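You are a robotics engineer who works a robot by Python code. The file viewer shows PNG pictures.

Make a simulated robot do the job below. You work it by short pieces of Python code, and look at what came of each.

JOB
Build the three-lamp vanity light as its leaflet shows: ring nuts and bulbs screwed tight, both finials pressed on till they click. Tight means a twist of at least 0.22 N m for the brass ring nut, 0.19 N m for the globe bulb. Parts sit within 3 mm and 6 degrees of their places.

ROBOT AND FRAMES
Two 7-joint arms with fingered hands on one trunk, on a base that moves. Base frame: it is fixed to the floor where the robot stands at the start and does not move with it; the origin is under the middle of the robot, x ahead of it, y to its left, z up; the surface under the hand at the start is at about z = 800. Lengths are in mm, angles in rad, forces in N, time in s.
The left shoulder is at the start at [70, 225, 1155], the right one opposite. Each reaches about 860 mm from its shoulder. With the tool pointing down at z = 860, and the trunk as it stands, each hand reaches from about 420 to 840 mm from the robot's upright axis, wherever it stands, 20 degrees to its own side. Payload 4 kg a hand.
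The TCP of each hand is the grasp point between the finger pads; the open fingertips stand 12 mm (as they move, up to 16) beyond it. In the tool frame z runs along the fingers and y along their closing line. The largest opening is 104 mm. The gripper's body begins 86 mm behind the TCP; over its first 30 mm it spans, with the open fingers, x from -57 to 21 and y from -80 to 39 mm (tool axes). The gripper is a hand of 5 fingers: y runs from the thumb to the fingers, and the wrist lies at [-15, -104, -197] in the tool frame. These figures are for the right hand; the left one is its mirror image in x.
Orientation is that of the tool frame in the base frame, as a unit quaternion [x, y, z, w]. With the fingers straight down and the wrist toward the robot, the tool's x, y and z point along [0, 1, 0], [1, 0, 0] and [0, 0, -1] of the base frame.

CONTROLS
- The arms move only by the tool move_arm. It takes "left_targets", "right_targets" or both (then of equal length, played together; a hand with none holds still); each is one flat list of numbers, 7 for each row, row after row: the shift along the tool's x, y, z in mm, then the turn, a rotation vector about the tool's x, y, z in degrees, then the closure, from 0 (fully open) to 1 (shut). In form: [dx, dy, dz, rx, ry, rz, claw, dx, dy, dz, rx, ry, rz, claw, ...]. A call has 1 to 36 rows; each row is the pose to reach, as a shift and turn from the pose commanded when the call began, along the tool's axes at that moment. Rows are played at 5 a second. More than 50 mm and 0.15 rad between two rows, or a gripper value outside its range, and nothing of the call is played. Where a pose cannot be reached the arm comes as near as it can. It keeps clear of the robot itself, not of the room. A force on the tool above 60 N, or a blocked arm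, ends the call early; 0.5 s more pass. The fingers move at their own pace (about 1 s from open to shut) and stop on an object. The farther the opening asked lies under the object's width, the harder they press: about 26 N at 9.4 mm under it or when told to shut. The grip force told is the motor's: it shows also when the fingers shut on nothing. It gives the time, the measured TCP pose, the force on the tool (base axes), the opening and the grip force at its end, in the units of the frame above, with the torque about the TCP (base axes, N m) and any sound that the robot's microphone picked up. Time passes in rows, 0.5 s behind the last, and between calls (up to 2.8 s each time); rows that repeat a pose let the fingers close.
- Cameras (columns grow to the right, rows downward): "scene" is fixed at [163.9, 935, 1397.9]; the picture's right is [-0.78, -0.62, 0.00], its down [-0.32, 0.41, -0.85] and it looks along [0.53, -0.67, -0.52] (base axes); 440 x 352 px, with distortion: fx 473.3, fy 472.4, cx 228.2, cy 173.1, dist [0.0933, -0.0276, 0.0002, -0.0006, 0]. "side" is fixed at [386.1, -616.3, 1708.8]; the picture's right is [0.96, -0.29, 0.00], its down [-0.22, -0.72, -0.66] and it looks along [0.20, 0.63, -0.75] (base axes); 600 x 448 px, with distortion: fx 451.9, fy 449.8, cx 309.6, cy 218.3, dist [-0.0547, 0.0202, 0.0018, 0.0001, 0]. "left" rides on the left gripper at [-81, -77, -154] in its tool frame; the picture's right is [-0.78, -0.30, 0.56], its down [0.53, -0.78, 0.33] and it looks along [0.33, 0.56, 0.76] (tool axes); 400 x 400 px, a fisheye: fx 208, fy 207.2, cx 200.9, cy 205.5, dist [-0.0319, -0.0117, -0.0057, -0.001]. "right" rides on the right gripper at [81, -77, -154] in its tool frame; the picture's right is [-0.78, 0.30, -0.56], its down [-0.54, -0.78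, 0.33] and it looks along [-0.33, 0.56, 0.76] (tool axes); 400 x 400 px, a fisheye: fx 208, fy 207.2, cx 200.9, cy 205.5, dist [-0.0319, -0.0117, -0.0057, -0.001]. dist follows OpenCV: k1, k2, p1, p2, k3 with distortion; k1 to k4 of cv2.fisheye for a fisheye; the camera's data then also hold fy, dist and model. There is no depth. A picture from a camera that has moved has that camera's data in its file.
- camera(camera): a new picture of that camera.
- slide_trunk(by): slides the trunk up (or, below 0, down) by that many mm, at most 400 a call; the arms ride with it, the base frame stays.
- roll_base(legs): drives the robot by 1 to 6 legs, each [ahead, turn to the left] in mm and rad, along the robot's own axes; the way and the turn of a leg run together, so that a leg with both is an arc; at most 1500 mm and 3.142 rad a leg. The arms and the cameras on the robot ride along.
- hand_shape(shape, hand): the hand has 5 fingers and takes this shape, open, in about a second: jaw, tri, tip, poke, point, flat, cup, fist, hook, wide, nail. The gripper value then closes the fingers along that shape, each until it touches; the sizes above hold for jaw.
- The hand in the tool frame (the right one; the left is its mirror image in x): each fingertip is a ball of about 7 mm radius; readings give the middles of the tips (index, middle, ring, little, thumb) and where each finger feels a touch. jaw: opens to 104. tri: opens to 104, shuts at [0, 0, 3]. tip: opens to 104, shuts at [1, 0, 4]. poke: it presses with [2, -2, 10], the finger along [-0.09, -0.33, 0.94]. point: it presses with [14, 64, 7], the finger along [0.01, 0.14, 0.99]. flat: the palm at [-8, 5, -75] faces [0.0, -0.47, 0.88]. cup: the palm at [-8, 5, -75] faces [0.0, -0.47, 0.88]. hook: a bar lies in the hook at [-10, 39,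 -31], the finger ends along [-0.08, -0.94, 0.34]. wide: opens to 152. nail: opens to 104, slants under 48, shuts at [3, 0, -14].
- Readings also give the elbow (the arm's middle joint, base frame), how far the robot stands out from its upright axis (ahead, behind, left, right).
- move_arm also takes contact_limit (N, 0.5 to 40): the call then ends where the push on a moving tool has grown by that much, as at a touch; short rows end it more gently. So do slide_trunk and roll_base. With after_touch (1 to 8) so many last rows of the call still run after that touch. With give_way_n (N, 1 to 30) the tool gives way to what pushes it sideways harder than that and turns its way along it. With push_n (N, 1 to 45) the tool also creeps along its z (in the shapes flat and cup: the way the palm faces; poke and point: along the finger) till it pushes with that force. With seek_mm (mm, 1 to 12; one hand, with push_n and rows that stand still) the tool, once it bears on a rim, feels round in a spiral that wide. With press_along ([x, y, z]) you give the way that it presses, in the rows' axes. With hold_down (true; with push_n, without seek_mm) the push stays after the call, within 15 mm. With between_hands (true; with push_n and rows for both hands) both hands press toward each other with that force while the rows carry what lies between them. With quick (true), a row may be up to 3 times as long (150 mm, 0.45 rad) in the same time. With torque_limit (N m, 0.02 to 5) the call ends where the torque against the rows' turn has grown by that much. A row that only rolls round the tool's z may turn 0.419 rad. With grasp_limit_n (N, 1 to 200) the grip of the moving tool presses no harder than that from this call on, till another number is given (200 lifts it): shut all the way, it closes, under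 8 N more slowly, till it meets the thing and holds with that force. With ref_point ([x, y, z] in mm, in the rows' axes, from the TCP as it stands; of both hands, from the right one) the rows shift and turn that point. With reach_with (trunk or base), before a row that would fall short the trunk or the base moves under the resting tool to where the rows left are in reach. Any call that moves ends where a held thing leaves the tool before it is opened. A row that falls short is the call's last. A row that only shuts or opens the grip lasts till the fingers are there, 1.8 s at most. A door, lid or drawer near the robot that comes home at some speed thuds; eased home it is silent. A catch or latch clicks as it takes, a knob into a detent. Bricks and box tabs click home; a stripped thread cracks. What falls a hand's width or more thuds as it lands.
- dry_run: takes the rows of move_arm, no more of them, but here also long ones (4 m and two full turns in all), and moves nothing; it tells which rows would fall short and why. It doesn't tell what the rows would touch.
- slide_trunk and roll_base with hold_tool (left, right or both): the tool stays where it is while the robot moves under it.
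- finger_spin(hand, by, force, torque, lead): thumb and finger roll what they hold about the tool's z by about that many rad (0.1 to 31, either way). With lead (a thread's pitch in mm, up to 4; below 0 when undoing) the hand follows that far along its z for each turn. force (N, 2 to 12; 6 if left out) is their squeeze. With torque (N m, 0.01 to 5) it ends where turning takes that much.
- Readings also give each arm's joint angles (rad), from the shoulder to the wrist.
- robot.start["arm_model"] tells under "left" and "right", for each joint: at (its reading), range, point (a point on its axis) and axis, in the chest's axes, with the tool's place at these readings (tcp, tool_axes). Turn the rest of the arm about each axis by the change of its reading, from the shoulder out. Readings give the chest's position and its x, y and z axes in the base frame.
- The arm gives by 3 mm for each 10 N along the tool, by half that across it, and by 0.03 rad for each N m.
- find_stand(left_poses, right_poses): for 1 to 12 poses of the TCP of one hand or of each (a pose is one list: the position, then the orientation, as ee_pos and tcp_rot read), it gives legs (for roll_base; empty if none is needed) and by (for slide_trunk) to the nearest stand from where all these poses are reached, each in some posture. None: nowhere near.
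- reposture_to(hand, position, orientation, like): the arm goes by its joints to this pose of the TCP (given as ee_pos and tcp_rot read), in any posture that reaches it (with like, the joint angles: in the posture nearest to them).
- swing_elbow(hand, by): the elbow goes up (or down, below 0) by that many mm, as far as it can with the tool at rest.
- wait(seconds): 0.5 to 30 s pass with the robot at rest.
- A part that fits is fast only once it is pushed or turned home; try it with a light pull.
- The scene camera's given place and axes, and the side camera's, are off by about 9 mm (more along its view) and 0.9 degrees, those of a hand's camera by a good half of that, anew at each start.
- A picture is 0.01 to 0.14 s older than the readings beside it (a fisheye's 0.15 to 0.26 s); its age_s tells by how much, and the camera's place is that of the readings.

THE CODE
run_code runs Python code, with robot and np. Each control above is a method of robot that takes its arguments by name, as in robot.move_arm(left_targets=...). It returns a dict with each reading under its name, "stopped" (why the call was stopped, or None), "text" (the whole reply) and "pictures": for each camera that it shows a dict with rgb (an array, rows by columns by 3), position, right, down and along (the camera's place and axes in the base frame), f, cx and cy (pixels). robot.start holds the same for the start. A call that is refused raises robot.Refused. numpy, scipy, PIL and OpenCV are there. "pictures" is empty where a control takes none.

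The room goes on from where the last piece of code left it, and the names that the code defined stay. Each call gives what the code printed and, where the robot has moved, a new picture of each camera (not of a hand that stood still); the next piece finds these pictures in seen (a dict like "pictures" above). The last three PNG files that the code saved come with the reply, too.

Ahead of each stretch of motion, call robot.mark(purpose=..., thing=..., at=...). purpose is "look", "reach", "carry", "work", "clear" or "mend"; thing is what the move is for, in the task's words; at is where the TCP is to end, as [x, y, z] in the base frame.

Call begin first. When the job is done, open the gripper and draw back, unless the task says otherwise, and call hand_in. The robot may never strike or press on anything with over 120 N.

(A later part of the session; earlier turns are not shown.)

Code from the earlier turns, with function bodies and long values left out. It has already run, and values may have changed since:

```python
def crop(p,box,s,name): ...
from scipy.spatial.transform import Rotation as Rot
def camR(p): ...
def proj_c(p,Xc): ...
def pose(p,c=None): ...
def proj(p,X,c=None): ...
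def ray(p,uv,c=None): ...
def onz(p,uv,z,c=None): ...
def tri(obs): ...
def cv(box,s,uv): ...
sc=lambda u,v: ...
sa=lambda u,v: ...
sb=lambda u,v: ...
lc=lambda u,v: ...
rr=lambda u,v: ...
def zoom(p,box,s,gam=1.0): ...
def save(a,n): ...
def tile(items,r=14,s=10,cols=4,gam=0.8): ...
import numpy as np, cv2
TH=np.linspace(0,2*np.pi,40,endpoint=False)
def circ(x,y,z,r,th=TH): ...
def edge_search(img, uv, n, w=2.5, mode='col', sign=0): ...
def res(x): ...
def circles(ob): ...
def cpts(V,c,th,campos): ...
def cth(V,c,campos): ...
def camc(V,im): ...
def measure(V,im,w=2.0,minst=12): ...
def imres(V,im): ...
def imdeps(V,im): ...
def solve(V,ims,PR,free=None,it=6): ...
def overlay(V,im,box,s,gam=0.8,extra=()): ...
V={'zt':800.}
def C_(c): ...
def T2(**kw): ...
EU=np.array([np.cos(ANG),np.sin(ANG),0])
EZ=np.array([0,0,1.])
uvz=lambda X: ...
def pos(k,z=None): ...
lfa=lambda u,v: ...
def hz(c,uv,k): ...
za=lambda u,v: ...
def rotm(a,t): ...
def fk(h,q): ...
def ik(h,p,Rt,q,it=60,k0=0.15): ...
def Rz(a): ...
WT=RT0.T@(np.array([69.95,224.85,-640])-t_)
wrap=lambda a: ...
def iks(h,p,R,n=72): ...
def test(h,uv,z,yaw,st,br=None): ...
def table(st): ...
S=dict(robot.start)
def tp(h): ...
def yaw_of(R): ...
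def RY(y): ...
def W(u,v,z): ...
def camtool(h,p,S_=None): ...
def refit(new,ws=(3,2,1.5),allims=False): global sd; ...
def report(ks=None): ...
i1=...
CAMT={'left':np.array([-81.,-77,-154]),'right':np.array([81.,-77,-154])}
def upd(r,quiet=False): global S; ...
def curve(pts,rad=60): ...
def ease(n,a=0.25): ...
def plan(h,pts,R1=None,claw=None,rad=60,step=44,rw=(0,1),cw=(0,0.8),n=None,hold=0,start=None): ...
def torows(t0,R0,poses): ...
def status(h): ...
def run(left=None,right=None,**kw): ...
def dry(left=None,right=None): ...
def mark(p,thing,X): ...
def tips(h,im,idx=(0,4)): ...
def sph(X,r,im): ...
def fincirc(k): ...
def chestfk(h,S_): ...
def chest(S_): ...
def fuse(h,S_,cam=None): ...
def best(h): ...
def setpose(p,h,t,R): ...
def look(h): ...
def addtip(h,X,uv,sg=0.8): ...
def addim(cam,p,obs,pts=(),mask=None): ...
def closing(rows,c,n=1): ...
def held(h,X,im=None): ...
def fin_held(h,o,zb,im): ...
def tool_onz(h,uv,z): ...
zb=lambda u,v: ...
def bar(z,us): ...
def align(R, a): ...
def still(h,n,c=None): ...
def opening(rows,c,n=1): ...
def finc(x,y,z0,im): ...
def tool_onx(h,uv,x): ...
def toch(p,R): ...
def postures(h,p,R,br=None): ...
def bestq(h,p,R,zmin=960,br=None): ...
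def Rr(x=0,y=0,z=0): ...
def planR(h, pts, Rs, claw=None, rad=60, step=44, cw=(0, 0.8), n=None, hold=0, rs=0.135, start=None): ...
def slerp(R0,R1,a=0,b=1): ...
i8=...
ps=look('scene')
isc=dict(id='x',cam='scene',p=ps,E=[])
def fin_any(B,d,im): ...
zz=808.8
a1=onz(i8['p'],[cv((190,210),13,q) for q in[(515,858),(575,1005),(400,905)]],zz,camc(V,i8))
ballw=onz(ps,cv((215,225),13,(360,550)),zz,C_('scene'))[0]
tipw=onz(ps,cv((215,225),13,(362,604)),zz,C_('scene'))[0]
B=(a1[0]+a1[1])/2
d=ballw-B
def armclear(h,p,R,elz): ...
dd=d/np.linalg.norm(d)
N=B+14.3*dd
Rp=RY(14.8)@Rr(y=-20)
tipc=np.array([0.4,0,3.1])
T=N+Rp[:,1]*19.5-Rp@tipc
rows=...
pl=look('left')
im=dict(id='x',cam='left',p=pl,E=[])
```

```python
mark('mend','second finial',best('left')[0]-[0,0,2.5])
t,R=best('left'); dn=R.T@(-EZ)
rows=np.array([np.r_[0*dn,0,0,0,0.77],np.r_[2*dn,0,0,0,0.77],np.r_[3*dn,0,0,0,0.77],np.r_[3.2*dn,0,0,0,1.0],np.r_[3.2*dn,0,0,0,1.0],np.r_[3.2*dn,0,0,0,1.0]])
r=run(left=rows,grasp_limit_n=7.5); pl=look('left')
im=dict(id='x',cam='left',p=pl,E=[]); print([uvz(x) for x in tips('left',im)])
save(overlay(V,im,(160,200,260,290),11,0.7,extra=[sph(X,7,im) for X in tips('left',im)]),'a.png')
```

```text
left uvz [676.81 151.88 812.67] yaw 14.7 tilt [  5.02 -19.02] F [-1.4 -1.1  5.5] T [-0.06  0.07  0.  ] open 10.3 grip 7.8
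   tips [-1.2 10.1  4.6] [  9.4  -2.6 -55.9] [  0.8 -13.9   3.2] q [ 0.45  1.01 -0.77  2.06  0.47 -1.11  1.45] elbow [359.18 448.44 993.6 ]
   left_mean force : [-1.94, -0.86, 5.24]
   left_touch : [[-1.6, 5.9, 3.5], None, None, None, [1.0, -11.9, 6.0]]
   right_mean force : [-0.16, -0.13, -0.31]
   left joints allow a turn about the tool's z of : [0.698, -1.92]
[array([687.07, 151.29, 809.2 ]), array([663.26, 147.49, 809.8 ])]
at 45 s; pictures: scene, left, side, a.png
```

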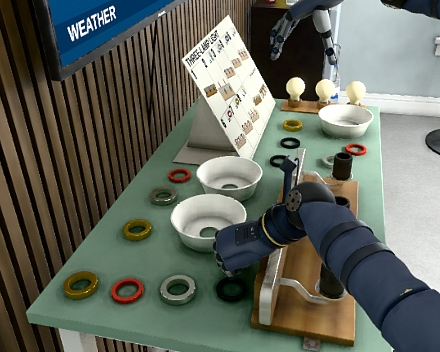

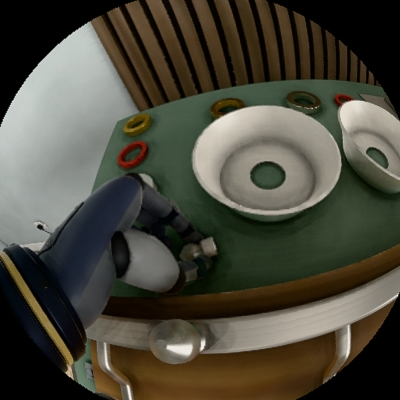

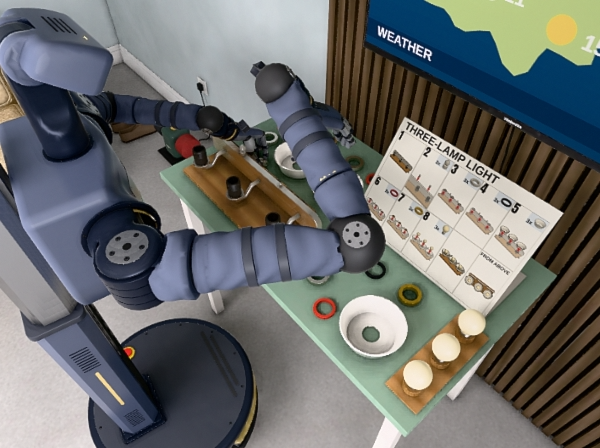

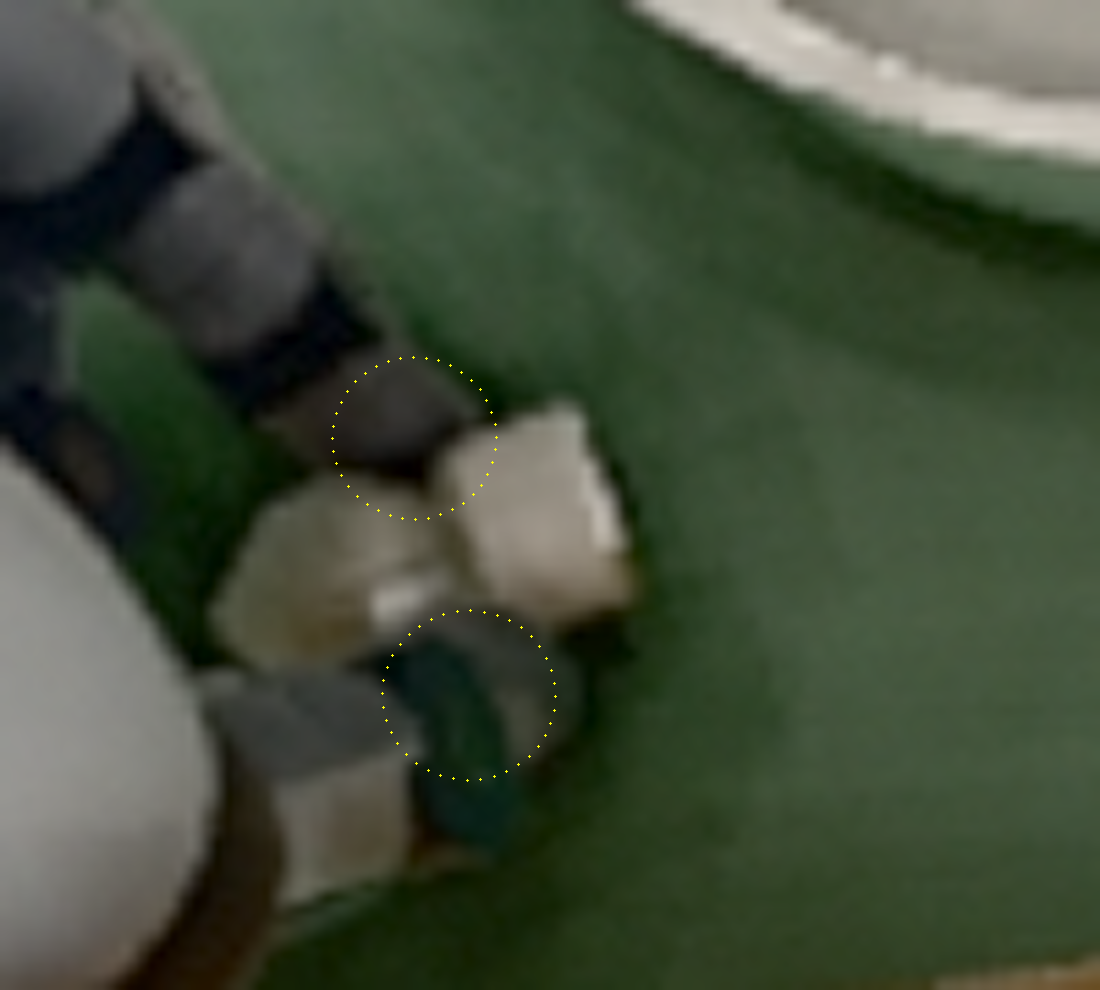

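```python
t,R=best('left'); T=t+[0,0,125]+EU*6
mark('mend','second finial',T); r=run(left=plan('left',[t+[0,0,40]+EU*3,T],R,step=22),grasp_limit_n=9); pl=look('left')
im=dict(id='x',cam='left',p=pl,E=[])
save(overlay(V,im,(160,200,260,290),11,0.7,extra=[sph(X,7,im) for X in tips('left',im)]),'a.png')
for ps_ in(-120,-135,-145,-180):
    print(ps_); 
    for ez in (900,980): armclear('left',pos('stud2',903),RY(ps_)@Rr(y=70),ez)
```

```text
left uvz [682.52 152.25 933.55] yaw 14.7 tilt [  4.67 -19.01] F [ 0.8 -0.1  0.6] T [-0.01  0.01 -0.03] open 9.4 grip 4.3
   tips [-1.1 11.7  4.4] [  9.4  -2.6 -55.9] [  0.8 -13.9   3.2] q [ 0.69  1.05 -0.67  2.16  0.76 -1.37  1.38] elbow [ 392.63  448.29 1035.6 ]
   left_touch : [[-0.4, 6.6, 3.9], None, None, None, [-0.1, -8.9, 3.7]]
   left joints allow a turn about the tool's z of : [4.014, -1.745]
-120
elbow [322.16 386.74 905.32] wrist [498.71 143.72 984.5 ] q [ 0.19  0.71 -0.56  2.21  1.09 -0.62 -1.71] axis distance [ 73.31 112.21 260.56 106.51 200.24]
elbow [373.56 427.89 975.24] wrist [498.71 143.72 984.5 ] q [ 0.5   0.93 -0.96  2.21  0.9  -0.35 -1.33] axis distance [ 82.26 112.21 260.56 106.51 200.24]
-135
elbow [335.85 374.77 901.74] wrist [548.96 164.44 984.5 ] q [ 0.24  0.67 -0.46  2.06  1.59 -0.86 -2.19] axis distance [ 56.25 131.45 282.28  76.01 200.24]
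elbow [375.79 421.89 969.35] wrist [548.96 164.44 984.5 ] q [ 0.48  0.9  -0.83  2.06  1.81 -0.56 -2.25] axis distance [ 76.33 131.45 282.28  76.01 200.24]
-145
elbow [351.03 354.76 894.99] wrist [584.72 170.69 984.5 ] q [ 0.29  0.6  -0.41  1.94  1.74 -1.1  -2.36] axis distance [ 47.12 148.03 294.52  66.29 200.24]
elbow [393.14 415.07 975.65] wrist [584.72 170.69 984.5 ] q [ 0.57  0.88 -0.86  1.94  2.07 -0.75 -2.51] axis distance [ 78.64 148.26 294.52  66.29 200.24]
-180
elbow [430.34 257.89 901.53] wrist [706.94 143.4  984.5 ] q [ 0.58  0.31 -0.33  1.43  1.84 -1.89 -2.66] axis distance [ 17.56 149.64 306.73  45.89 195.64]
elbow [465.67 338.97 977.92] wrist [706.94 143.4  984.5 ] q [ 0.84  0.62 -0.92  1.43  2.27 -1.53 -2.85] axis distance [ 89.04 195.33 321.24  81.68 200.24]
at 47 s; pictures: scene, left, side, a.png
```

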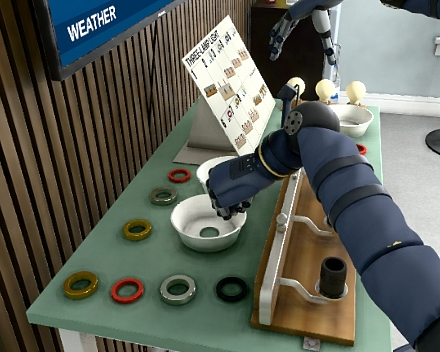

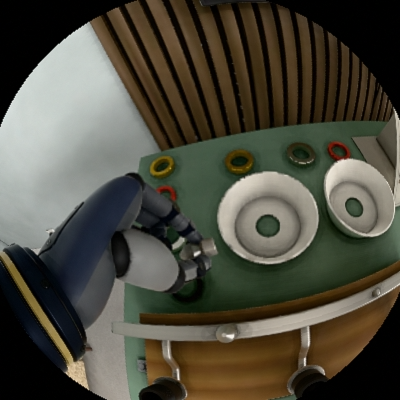

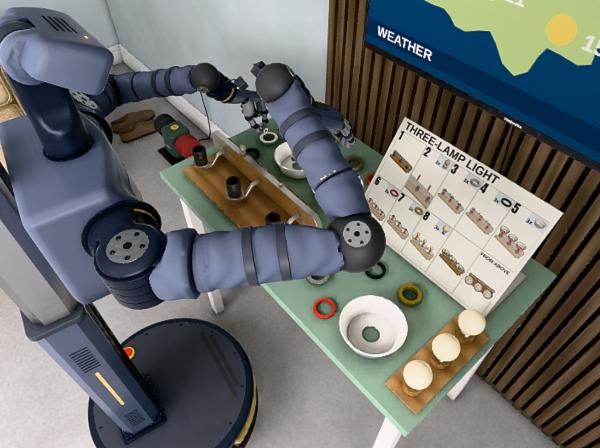

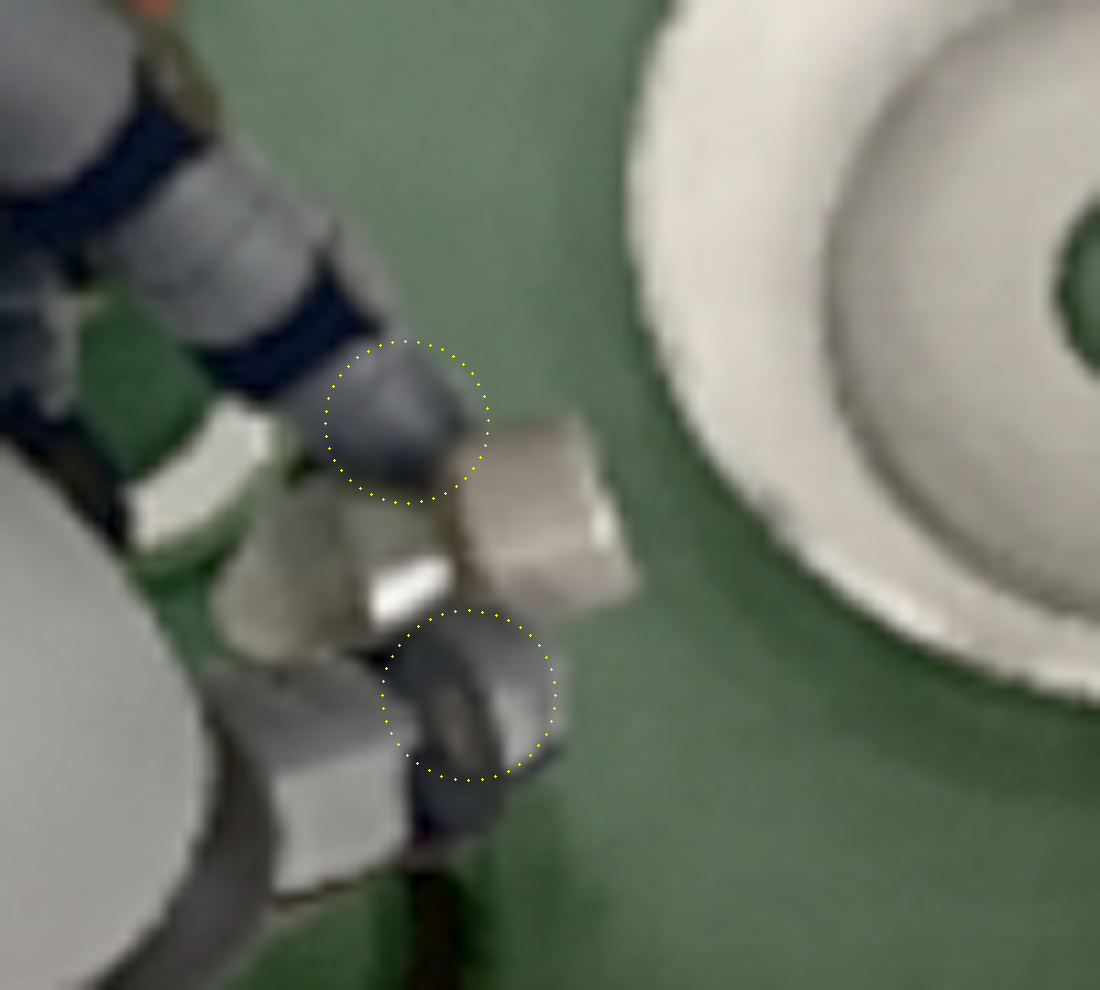

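```python
sm=lambda s,a,b:(lambda x:x*x*(3-2*x))(np.clip((s-a)/(b-a),0,1))
li=lambda s,a,b:np.clip((s-a)/(b-a),0,1)
t,R=best('left'); E0=R@(RY(14.7)@Rr(y=-20)).T
Rs=lambda s:Rot.from_rotvec(Rot.from_matrix(E0).as_rotvec()*(1-s)).as_matrix()@RY(14.7+(-133-14.7)*li(s,0.0,0.85))@Rr(y=-20+90*li(s,0.08,0.92))
nk=np.array([-0.2,-1.1,3.8]); T=pos('stud2',930)-Rs(1)@nk
rows=planR('left',[W(660,90,985),np.r_[T[:2],985],T],Rs,rad=60); print(len(rows)); dry(left=rows)
def sweep(h,rows,ptsT,obst):
    t0,R0=best(h); out={}
    for row in rows:
        p=t0+R0@row[:3]; R=R0@Rot.from_rotvec(np.radians(row[3:6])).as_matrix()
        for nm,q in ptsT.items():
            X=p+R@np.array(q)
            for k,(O,rad) in obst.items():
                dd=X-O; dist=np.hypot(max(np.hypot(dd[0],dd[1])-rad,0),max(dd[2],0)); out[nm,k]=min(out.get((nm,k),1e9),dist)
    return {k:round(v) for k,v in out.items() if v<90}
OBST={'s1':(pos('sock1',904),18),'s2':(pos('sock2',904),18),'s3':(pos('sock3',904),18),'f1':(pos('stud1',922),9),'rh':(best('right')[0]+[0,0,300],70)}
print(sweep('left',rows,{'cam':CAMT['left'],'wrist':WT,'flange':[15,-55,-135],'thenar':[0,-27,-75]},OBST))
```

```text
28
DRY every row is in reach
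left fingertips at the last pose, as now bent (base frame): [[562.0, 200.0, 929.0], [516.0, 231.0, 959.0], [515.0, 233.0, 977.0], [514.0, 235.0, 989.0], [569.0, 224.0, 931.0]]
{('cam', 's1'): 64, ('cam', 's2'): 74, ('cam', 'f1'): 68, ('thenar', 's2'): 66}
at 47 s; pictures: scene, side
```

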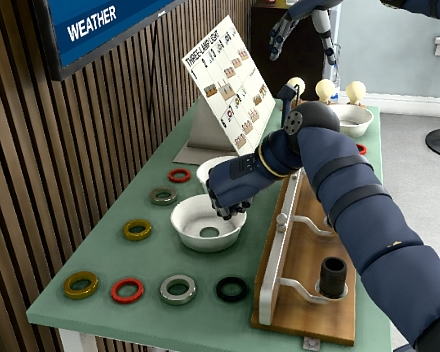

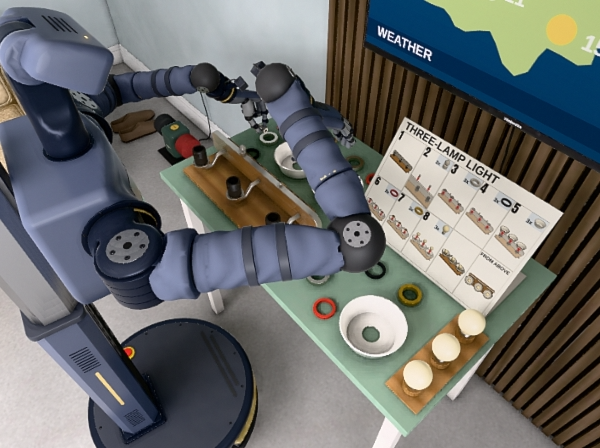

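```python
mark('mend','second finial',T); r=run(left=rows,grasp_limit_n=13); pl=look('left'); ps=look('scene'); pr=look('right'); pd=look('side')
im=dict(id='x',cam='left',p=pl,E=[])
t,R=best('left'); up=R@np.array([np.cos(np.radians(20)),0,-np.sin(np.radians(20))]); Bh=t+R@nk-14.3*up
exs=lambda im:fin_any(Bh,up,im)+[circ(*pos('stud2')[:2],z,4.2,TH[::3]) for z in(888,896.5)]
save(overlay(V,im,(165,205,265,285),11,0.7,extra=exs(im)),'a.png')
def crop_ov(cam,p,X,r,s,ex,gam=0.7):
    im=dict(id='x',cam=cam,p=p,E=[]); q=np.round(proj(p,X,C_(cam))[0]).astype(int); q=np.clip(q,r,np.array(p['rgb'].shape[1::-1])-r)
    return overlay(V,im,(q[0]-r,q[1]-r,q[0]+r,q[1]+r),s,gam,extra=ex(im) if ex else ())
save(np.vstack([np.hstack([crop_ov(c,p,Bh,20,11,e) for c,p in(('scene',ps),('side',pd),('right',pr))]) for e in(exs,None)]),'b.png')
```

```text
left uvz [599.17 -35.36 932.83] yaw -133.1 tilt [ 39.42 -36.76] F [ 0.4  0.8 -0.1] T [-0.03  0.02 -0.02] open 9.2 grip 5.8
   tips [-1.3  9.8  3.4] [  9.   -2.8 -59.8] [  0.8 -13.9   3.2] q [ 0.66  0.99 -1.    2.14  1.78 -0.43 -2.11] elbow [ 390.81  437.82 1009.3 ]
   left_touch : [[-1.4, 7.0, 3.8], None, None, None, [0.1, -9.2, 4.1]]
   left joints allow a turn about the tool's z of : [3.316, -2.269]
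at 53 s; pictures: scene, left, side, a.png, b.png
```

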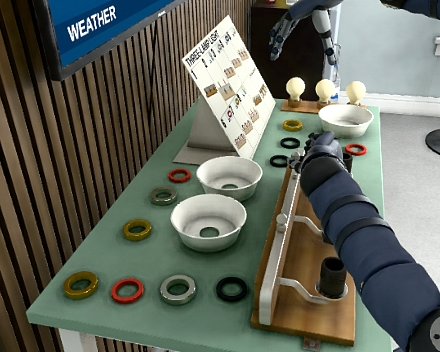

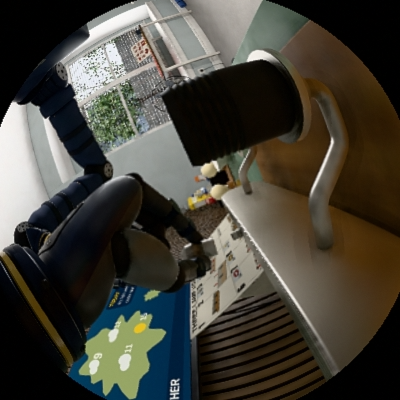

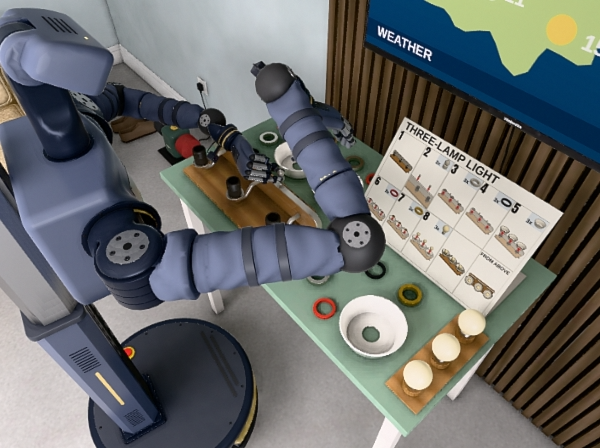

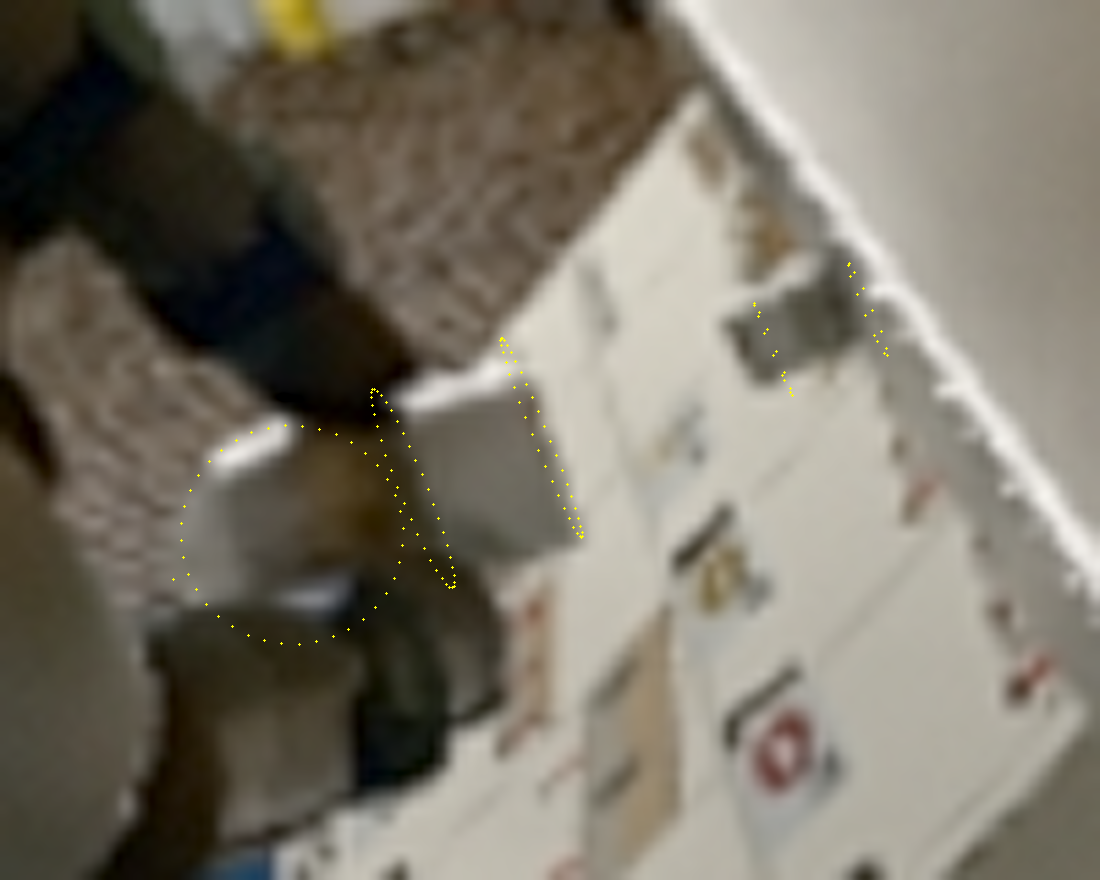

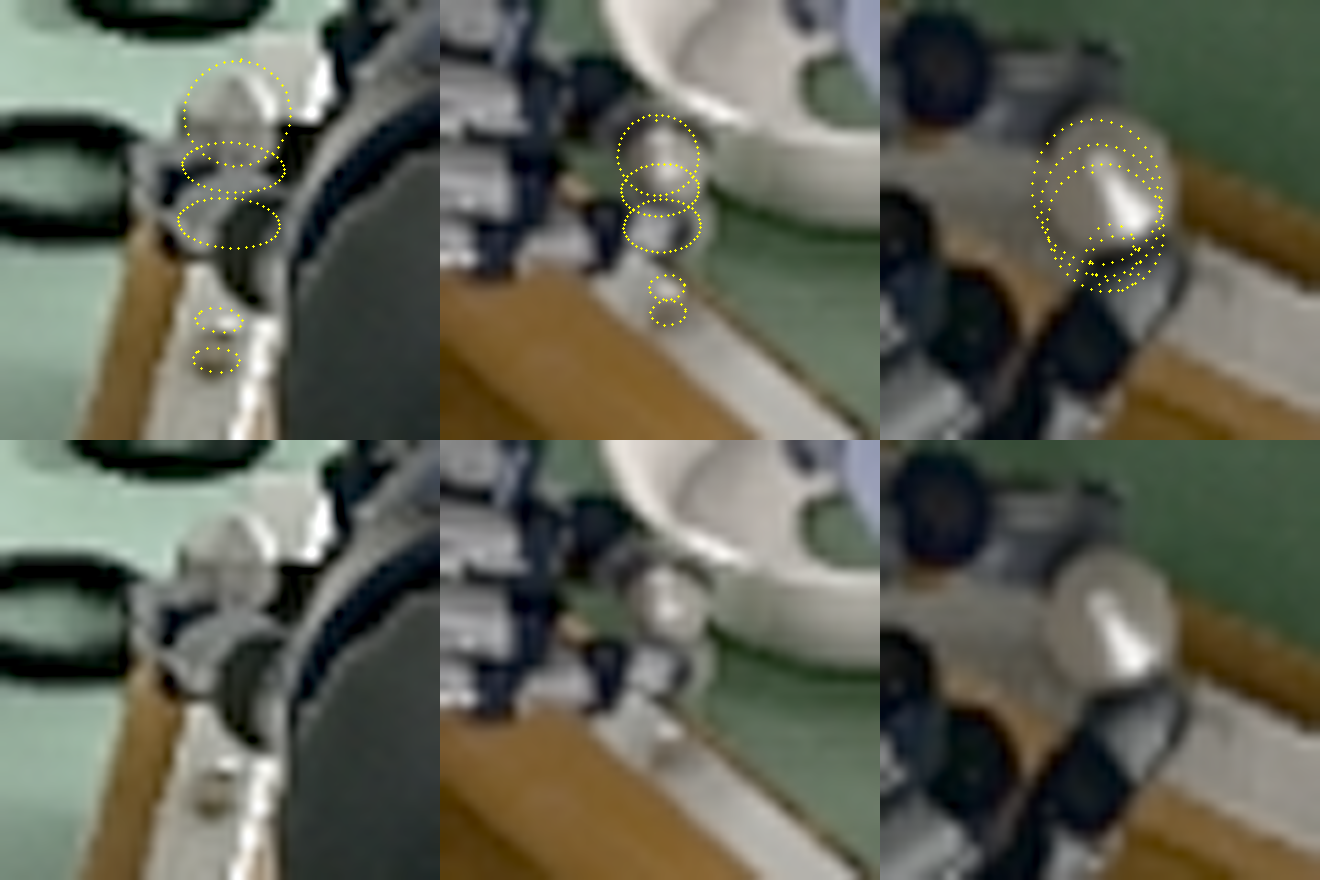

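```python
def q0(cam,p,X,r): return np.clip(np.round(proj(p,X,C_(cam))[0]).astype(int),r,np.array(p['rgb'].shape[1::-1])-r)-r
Xs=pos('stud2',894)
save(np.hstack([crop_ov('right',i1['p'],Xs,10,22,None),crop_ov('side',pd,Xs,10,22,None),crop_ov('right',pr,Bh+22*up,10,22,None)]),'a.png')
print(q0('right',i1['p'],Xs,10),q0('side',pd,Xs,10),q0('right',pr,Bh+22*up,10))
def ov2(cam,p,X,r,s): 
    im=dict(id='x',cam=cam,p=p,E=[]); q=q0(cam,p,X,r); return overlay(V,im,(q[0],q[1],q[0]+2*r,q[1]+2*r),s,0.7,extra=[circ(*pos('stud2')[:2],z,4.2,TH[::3]) for z in(888,898)])
save(np.hstack([ov2('right',i1['p'],Xs,10,22),ov2('side',pd,Xs,10,22),ov2('scene',ps,Xs,10,22)]),'b.png')
```

```text
[ 55 226] [270 174] [ 53 221]
at 53 s; pictures: a.png, b.png
```

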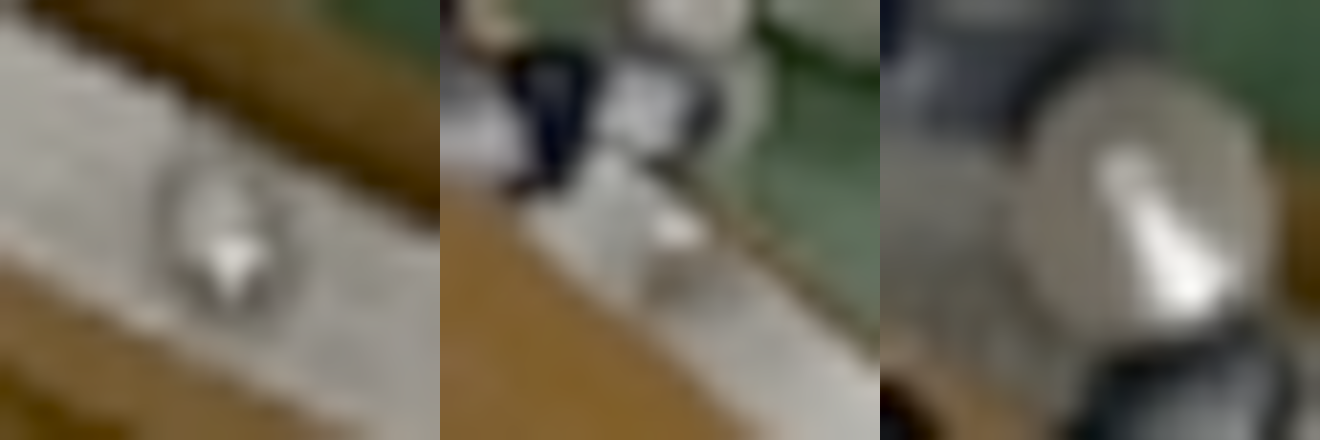

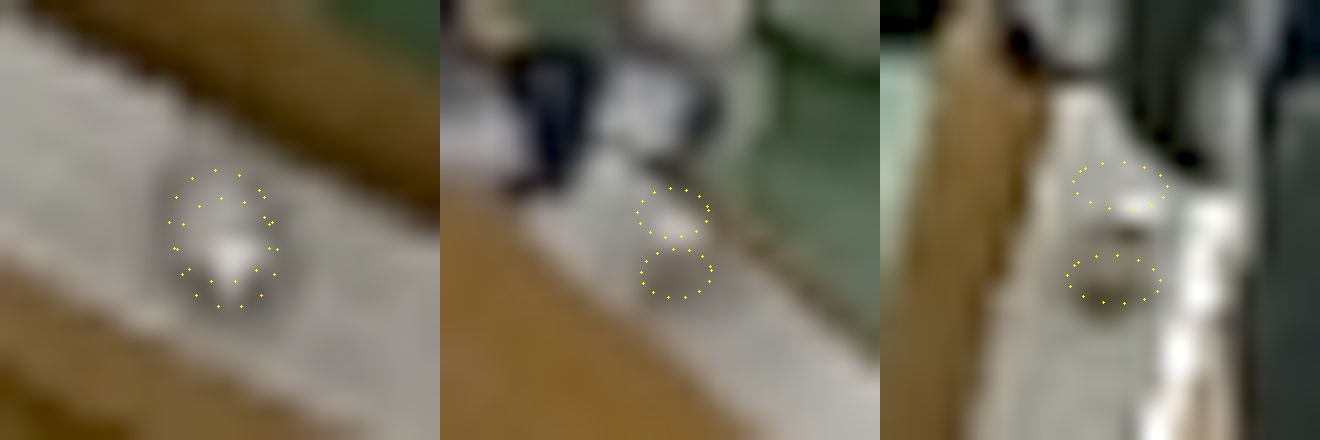

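```python
zl=lambda u,v:cv((165,205),11,(u,v))
st,rs=tri([(pl,zl(742,346),C_('left')),(i1['p'],cv((55,226),22,(218,215)),camc(V,i1))]); print('stud top',uvz(st),rs)
bl,rs=tri([(pl,zl(292,522),C_('left')),(pr,cv((53,221),22,(268,205)),camc(V,i1))]); print('ball',uvz(bl),rs)
t,R=best('left'); upT=np.array([np.cos(np.radians(24)),0.0,-np.sin(np.radians(24))]); bt=bl-22.5*(R@upT)
o,v=ray(pl,zl(545,451),C_('left')); v=v[0]; bt2=o+v*((bt-o)@v); print('bottom by lean',uvz(bt),'on its ray',uvz(bt2))
ax=(bl-bt2); print('axis',uvz(ax),np.linalg.norm(ax)); fbT=R.T@(bt2-t); upT=R.T@ax/np.linalg.norm(ax); print(fbT,upT)
upT=(upT+np.array([np.cos(np.radians(24)),0.0,-np.sin(np.radians(24))]))/2; upT/=np.linalg.norm(upT)
R1=align(R,-upT); T=st+[0,0,3]-R1@fbT; print(uvz(T))
mark('mend','second finial',T); r=run(left=plan('left',[T+[0,0,6],T],R1,n=5,step=10)); pl=look('left'); pr=look('right')
t,R=best('left'); print('bottom',uvz(t+R@fbT))
im=dict(id='x',cam='left',p=pl,E=[]); exs=lambda im:fin_any(t+R@fbT,R@upT,im)+[circ(*st[:2],z,4.2,TH[::3]) for z in(st[2]-10,st[2])]
save(np.hstack([overlay(V,im,(180,220,240,270),11,0.7,extra=e) for e in(exs(im),())]),'a.png')
save(np.hstack([crop_ov('right',pr,st,12,20,e) for e in(exs,None)]),'b.png')
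```

```text
stud top [602.21 -36.89 898.95] [array([0.19, 0.99]), array([0.01, 0.58])]
ball [603.16 -39.21 939.83] [array([0.2 , 1.32]), array([0.04, 0.89])]
bottom by lean [604.4 -40.3 917.4] on its ray [604.73 -40.15 917.41]
axis [-1.57  0.94 22.43] 22.502424002347915
[-11.8   -0.62  12.51] [ 0.91  0.01 -0.41]
[597.06 -32.76 917.84]
left uvz [598.51 -33.14 916.55] yaw -133.1 tilt [ 38.   -35.91] F [ 0.9 -0.5 -0.8] T [ 0.02  0.   -0.02] open 9.1 grip 6.5
   tips [-1.3  9.8  3.4] [  9.   -2.8 -59.8] [  0.8 -13.9   3.2] q [ 0.68  0.99 -1.02  2.12  1.76 -0.47 -2.04] elbow [ 393.48  438.17 1010.1 ]
   left_touch : [[-1.4, 7.2, 4.5], None, None, None, [0.7, -9.1, 3.6]]
   left joints allow a turn about the tool's z of : [3.491, -2.443]
bottom [603.14 -36.84 900.67]
at 55 s; pictures: scene, left, side, a.png, b.png
```

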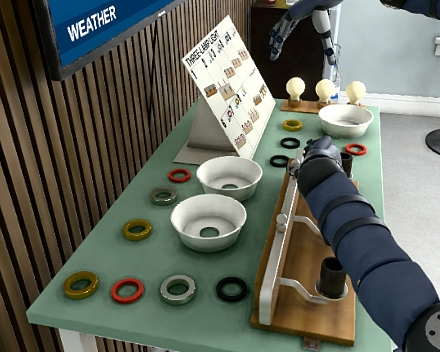

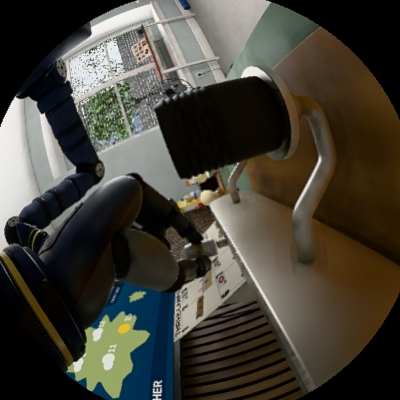

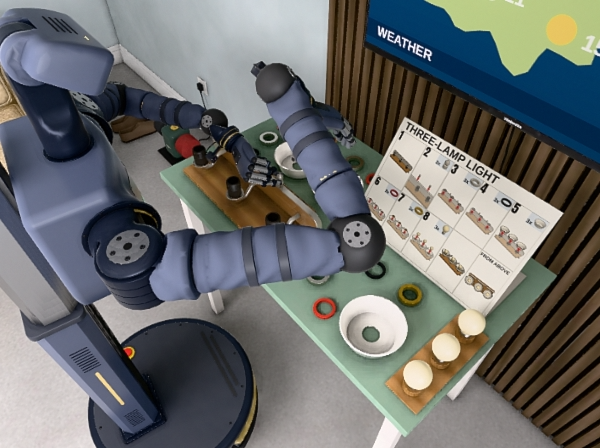

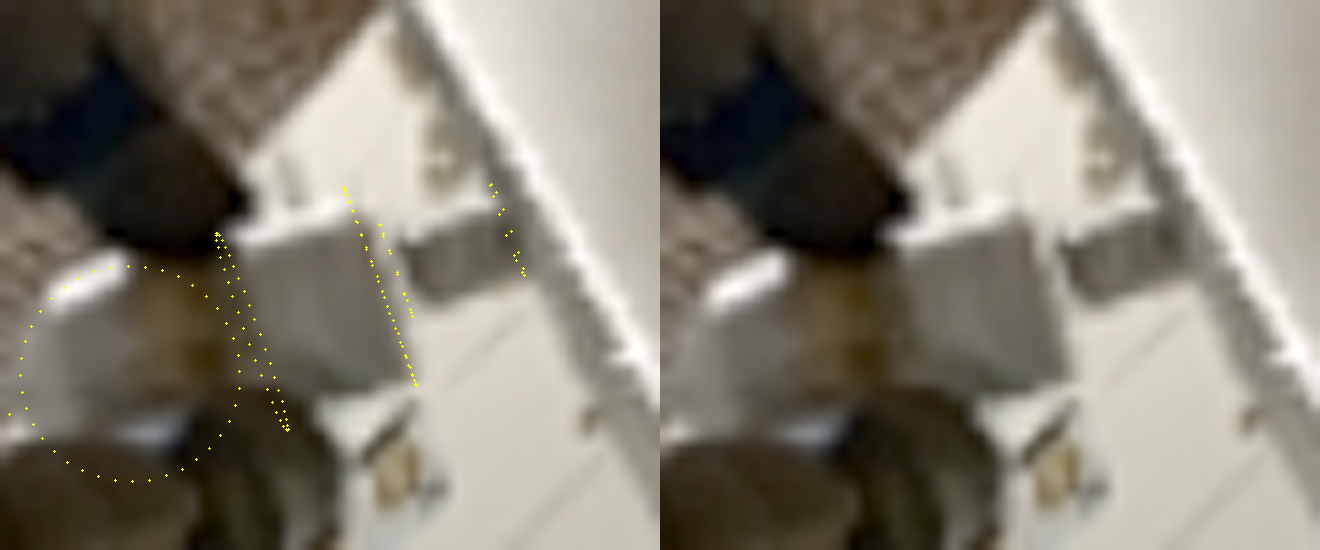

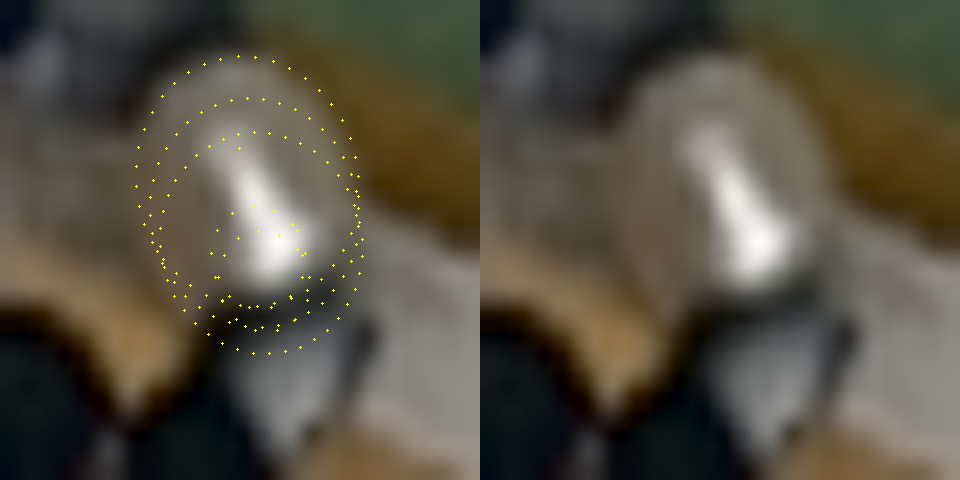

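```python
t,R=best('left'); T=t+W(-0.93,-0.36,0)*1.4+[0,0,-1.2]
mark('work','second finial',T-[0,0,10]); r=run(left=plan('left',[T],R,n=2)); pl=look('left'); a0=zoom(pl,(180,220,240,270),11,0.7)
t,R=best('left'); dn=R.T@(-EZ)
r=run(left=still('left',6),push_n=14,seek_mm=3,press_along=[float(x) for x in dn],grasp_limit_n=18)
pl=look('left'); t,R=best('left'); print('bottom',uvz(t+R@fbT))
save(np.hstack([a0,zoom(pl,(180,220,240,270),11,0.7)]),'a.png')
```

```text
left uvz [597.   -32.96 915.7 ] yaw -133.1 tilt [ 38.06 -35.87] F [ 1.2 -0.5 -0.8] T [0.01 0.   0.02] open 9.2 grip 5.6
   tips [-1.3  9.8  3.4] [  9.   -2.8 -59.8] [ -1.  -14.3   2.9] q [ 0.68  0.99 -1.02  2.12  1.76 -0.47 -2.04] elbow [ 393.48  438.17 1010.1 ]
   left_touch : [[-1.1, 7.0, 4.4], None, None, None, [0.7, -9.0, 4.2]]
   left joints allow a turn about the tool's z of : [3.491, -2.443]
STOPPED: stopped in row 6 (left hand): it sank and bears again, or is held from two sides; the commanded pose is now the measured one
left uvz [598.19 -32.43 905.37] yaw -132.7 tilt [ 38.05 -36.44] F [-0.3  0.1  2.9] T [-0.07  0.04  0.03] open 9.0 grip 17.8
   tips [0.  9.2 3.7] [  9.   -2.8 -59.8] [ -0.3 -13.4   3.2] q [ 0.61  0.97 -0.99  2.09  1.83 -0.45 -2.15] elbow [389.06 435.87 997.9 ]
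   left_mean force : [1.62, 0.86, 5.66]
   left_touch : [[-1.7, 5.9, 3.4], None, None, None, [0.0, -8.9, 2.8]]
   right_mean force : [0.13, -0.22, -0.1]
   left joints allow a turn about the tool's z of : [3.665, -2.443]
   the left tool went since the first touch : [0.9, 0.8, -0.4]
   heard : snap
   stopped in row 6 (left hand) : it sank and bears again, or is held from two sides; the commanded pose is now the measured one
bottom [602.96 -37.38 889.89]
at 58 s; pictures: scene, left, side, a.png
```

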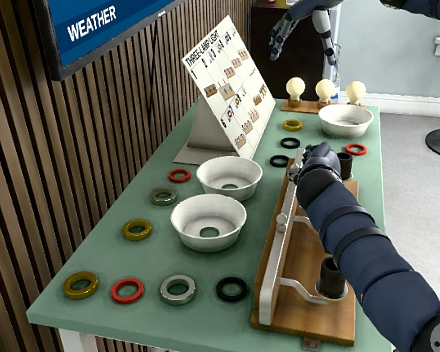

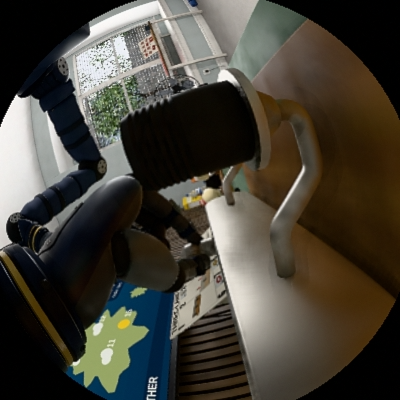

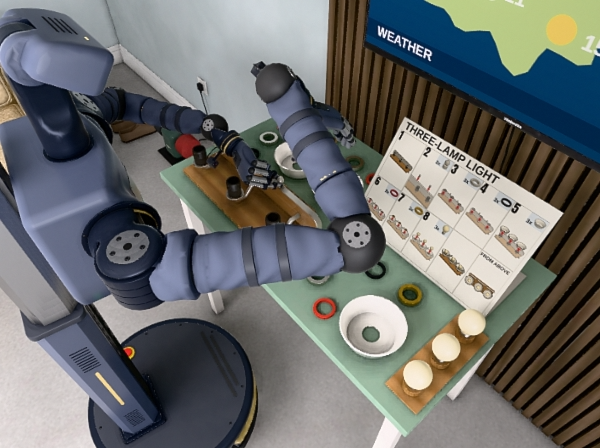

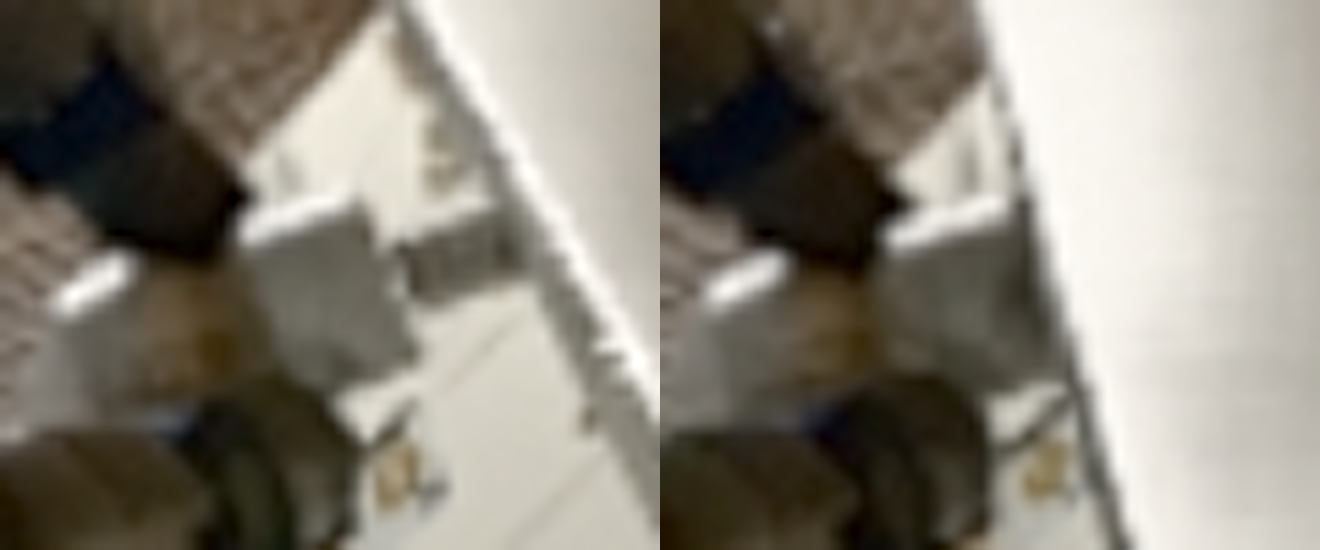

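```python
mark('work','second finial',best('left')[0]+[0,0,2.5])
t,R=best('left'); rows=torows(t,R,[(t+[0,0,dz],R,1.0) for dz in(1.4,2.8,2.8,2.8)]); r=run(left=rows); pl=look('left')
save(zoom(pl,(180,220,240,270),11,0.7),'a.png')
for y in(30,45,55,65): print(y,[bestq('right',pos(k,z),RY(y)) for k,z in(('steelC',812),('sock3',868),('sock3',940))])
for y in(-45,-60,-75): print(y,[bestq('left',pos(k,z),RY(y)) for k,z in(('steelA',812),('sock1',868),('sock2',868),('sock2',940))])
```

```text
left uvz [598.1  -32.58 905.8 ] yaw -132.7 tilt [ 38.05 -36.37] F [-0.4  0.3 -1.8] T [ 0.01  0.01 -0.01] open 10.1 grip 7.8
   tips [0.  9.2 3.7] [  9.   -2.8 -59.8] [ -0.3 -13.4   3.2] q [ 0.62  0.97 -0.99  2.1   1.83 -0.46 -2.13] elbow [391.12 434.84 995.8 ]
   left_mean force : [-0.37, 0.0, -1.39]
   left_touch : [[-1.2, 6.2, 4.4], None, None, None, [-0.3, -8.7, 3.0]]
   right_mean force : [0.22, -0.29, 0.19]
   left joints allow a turn about the tool's z of : [3.665, -2.443]
30 [(array([ 0.75,  1.13, -1.16,  2.2 , -2.31,  0.88, -2.68]), np.float64(0.32), array([ 235.95, -558.27, 1046.24])), (array([ 0.8 ,  0.66, -1.13,  2.34, -2.51,  1.43, -2.39]), np.float64(0.17), array([ 338.26, -469.21,  972.84])), (array([ 0.86,  0.56, -0.91,  2.39, -2.35,  1.68, -2.43]), np.float64(0.12), array([ 367.29, -444.9 ,  975.63]))]
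45 [(array([ 1.77,  1.05, -2.34,  2.12, -2.09,  0.39, -2.75]), np.float64(0.23), array([ 300.99, -554.95, 1176.89])), (array([ 0.73,  0.67, -1.  ,  2.29, -2.33,  1.34, -2.76]), np.float64(0.22), array([ 323.38, -470.69,  961.46])), (array([ 0.79,  0.56, -0.79,  2.34, -2.19,  1.6 , -2.75]), np.float64(0.18), array([ 354.59, -444.99,  962.38]))]
55 [(array([ 0.39,  0.95, -0.61,  2.05, -1.91,  1.11,  2.75]), np.float64(0.25), array([ 220.42, -525.32,  974.12])), (array([ 1.24,  0.81, -1.53,  2.24, -2.12,  0.95, -2.73]), np.float64(0.27), array([ 361.31, -508.63, 1076.27])), (array([ 1.22,  0.78, -1.25,  2.29, -1.94,  1.17, -2.77]), np.float64(0.23), array([ 366.68, -504.14, 1075.45]))]
65 [(array([ 0.45,  0.93, -0.65,  1.99, -1.78,  1.16,  2.54]), np.float64(0.46), array([ 232.48, -524.36,  976.76])), (array([ 1.91,  0.62, -2.29,  2.19, -1.97,  0.38, -2.66]), np.float64(0.27), array([ 402.43, -470.48, 1234.98])), (array([ 2.13,  0.65, -2.27,  2.23, -1.56,  0.41, -2.91]), np.float64(0.09), array([ 375.17, -472.56, 1287.97]))]
-45 [(array([ 0.85,  1.02, -0.97,  1.45,  1.46, -0.88, -0.41]), np.float64(1.07), array([ 414.32,  439.54, 1040.22])), (array([-0.47,  0.95,  0.39,  2.42,  1.17, -1.24, -0.14]), np.float64(0.09), array([200.33, 470.57, 980.61])), (array([ 0.51,  0.9 , -0.82,  2.49,  0.7 , -1.37,  0.59]), np.float64(0.03), array([380.69, 421.72, 973.2 ])), None]
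-60 [(array([ 1.03,  1.01, -1.19,  1.31,  1.78, -0.92, -0.82]), np.float64(1.08), array([ 433.67,  433.42, 1062.12])), (array([-0.35,  0.91,  0.36,  2.33,  1.35, -1.36, -0.46]), np.float64(0.18), array([216.07, 460.16, 963.25])), (array([ 0.43,  0.88, -0.67,  2.42,  0.91, -1.31,  0.21]), np.float64(0.09), array([368.1 , 419.82, 961.13])), (array([ 0.61,  0.82, -0.56,  2.47,  1.1 , -1.53,  0.29]), np.float64(0.04), array([407.11, 402.01, 973.28]))]
-75 [(array([ 1.11,  0.94, -1.26,  1.15,  1.95, -1.08, -1.18]), np.float64(0.91), array([ 453.69,  416.75, 1066.56])), (array([-0.25,  0.94,  0.29,  2.24,  1.5 , -1.44, -0.71]), np.float64(0.27), array([239.08, 461.84, 965.49])), (array([ 0.47,  0.89, -0.66,  2.34,  1.14, -1.28, -0.11]), np.float64(0.17), array([375.11, 420.71, 967.44])), (array([ 0.63,  0.83, -0.55,  2.39,  1.29, -1.48, -0.01]), np.float64(0.13), array([409.31, 405.06, 979.1 ]))]
at 59 s; pictures: scene, side, a.png
```

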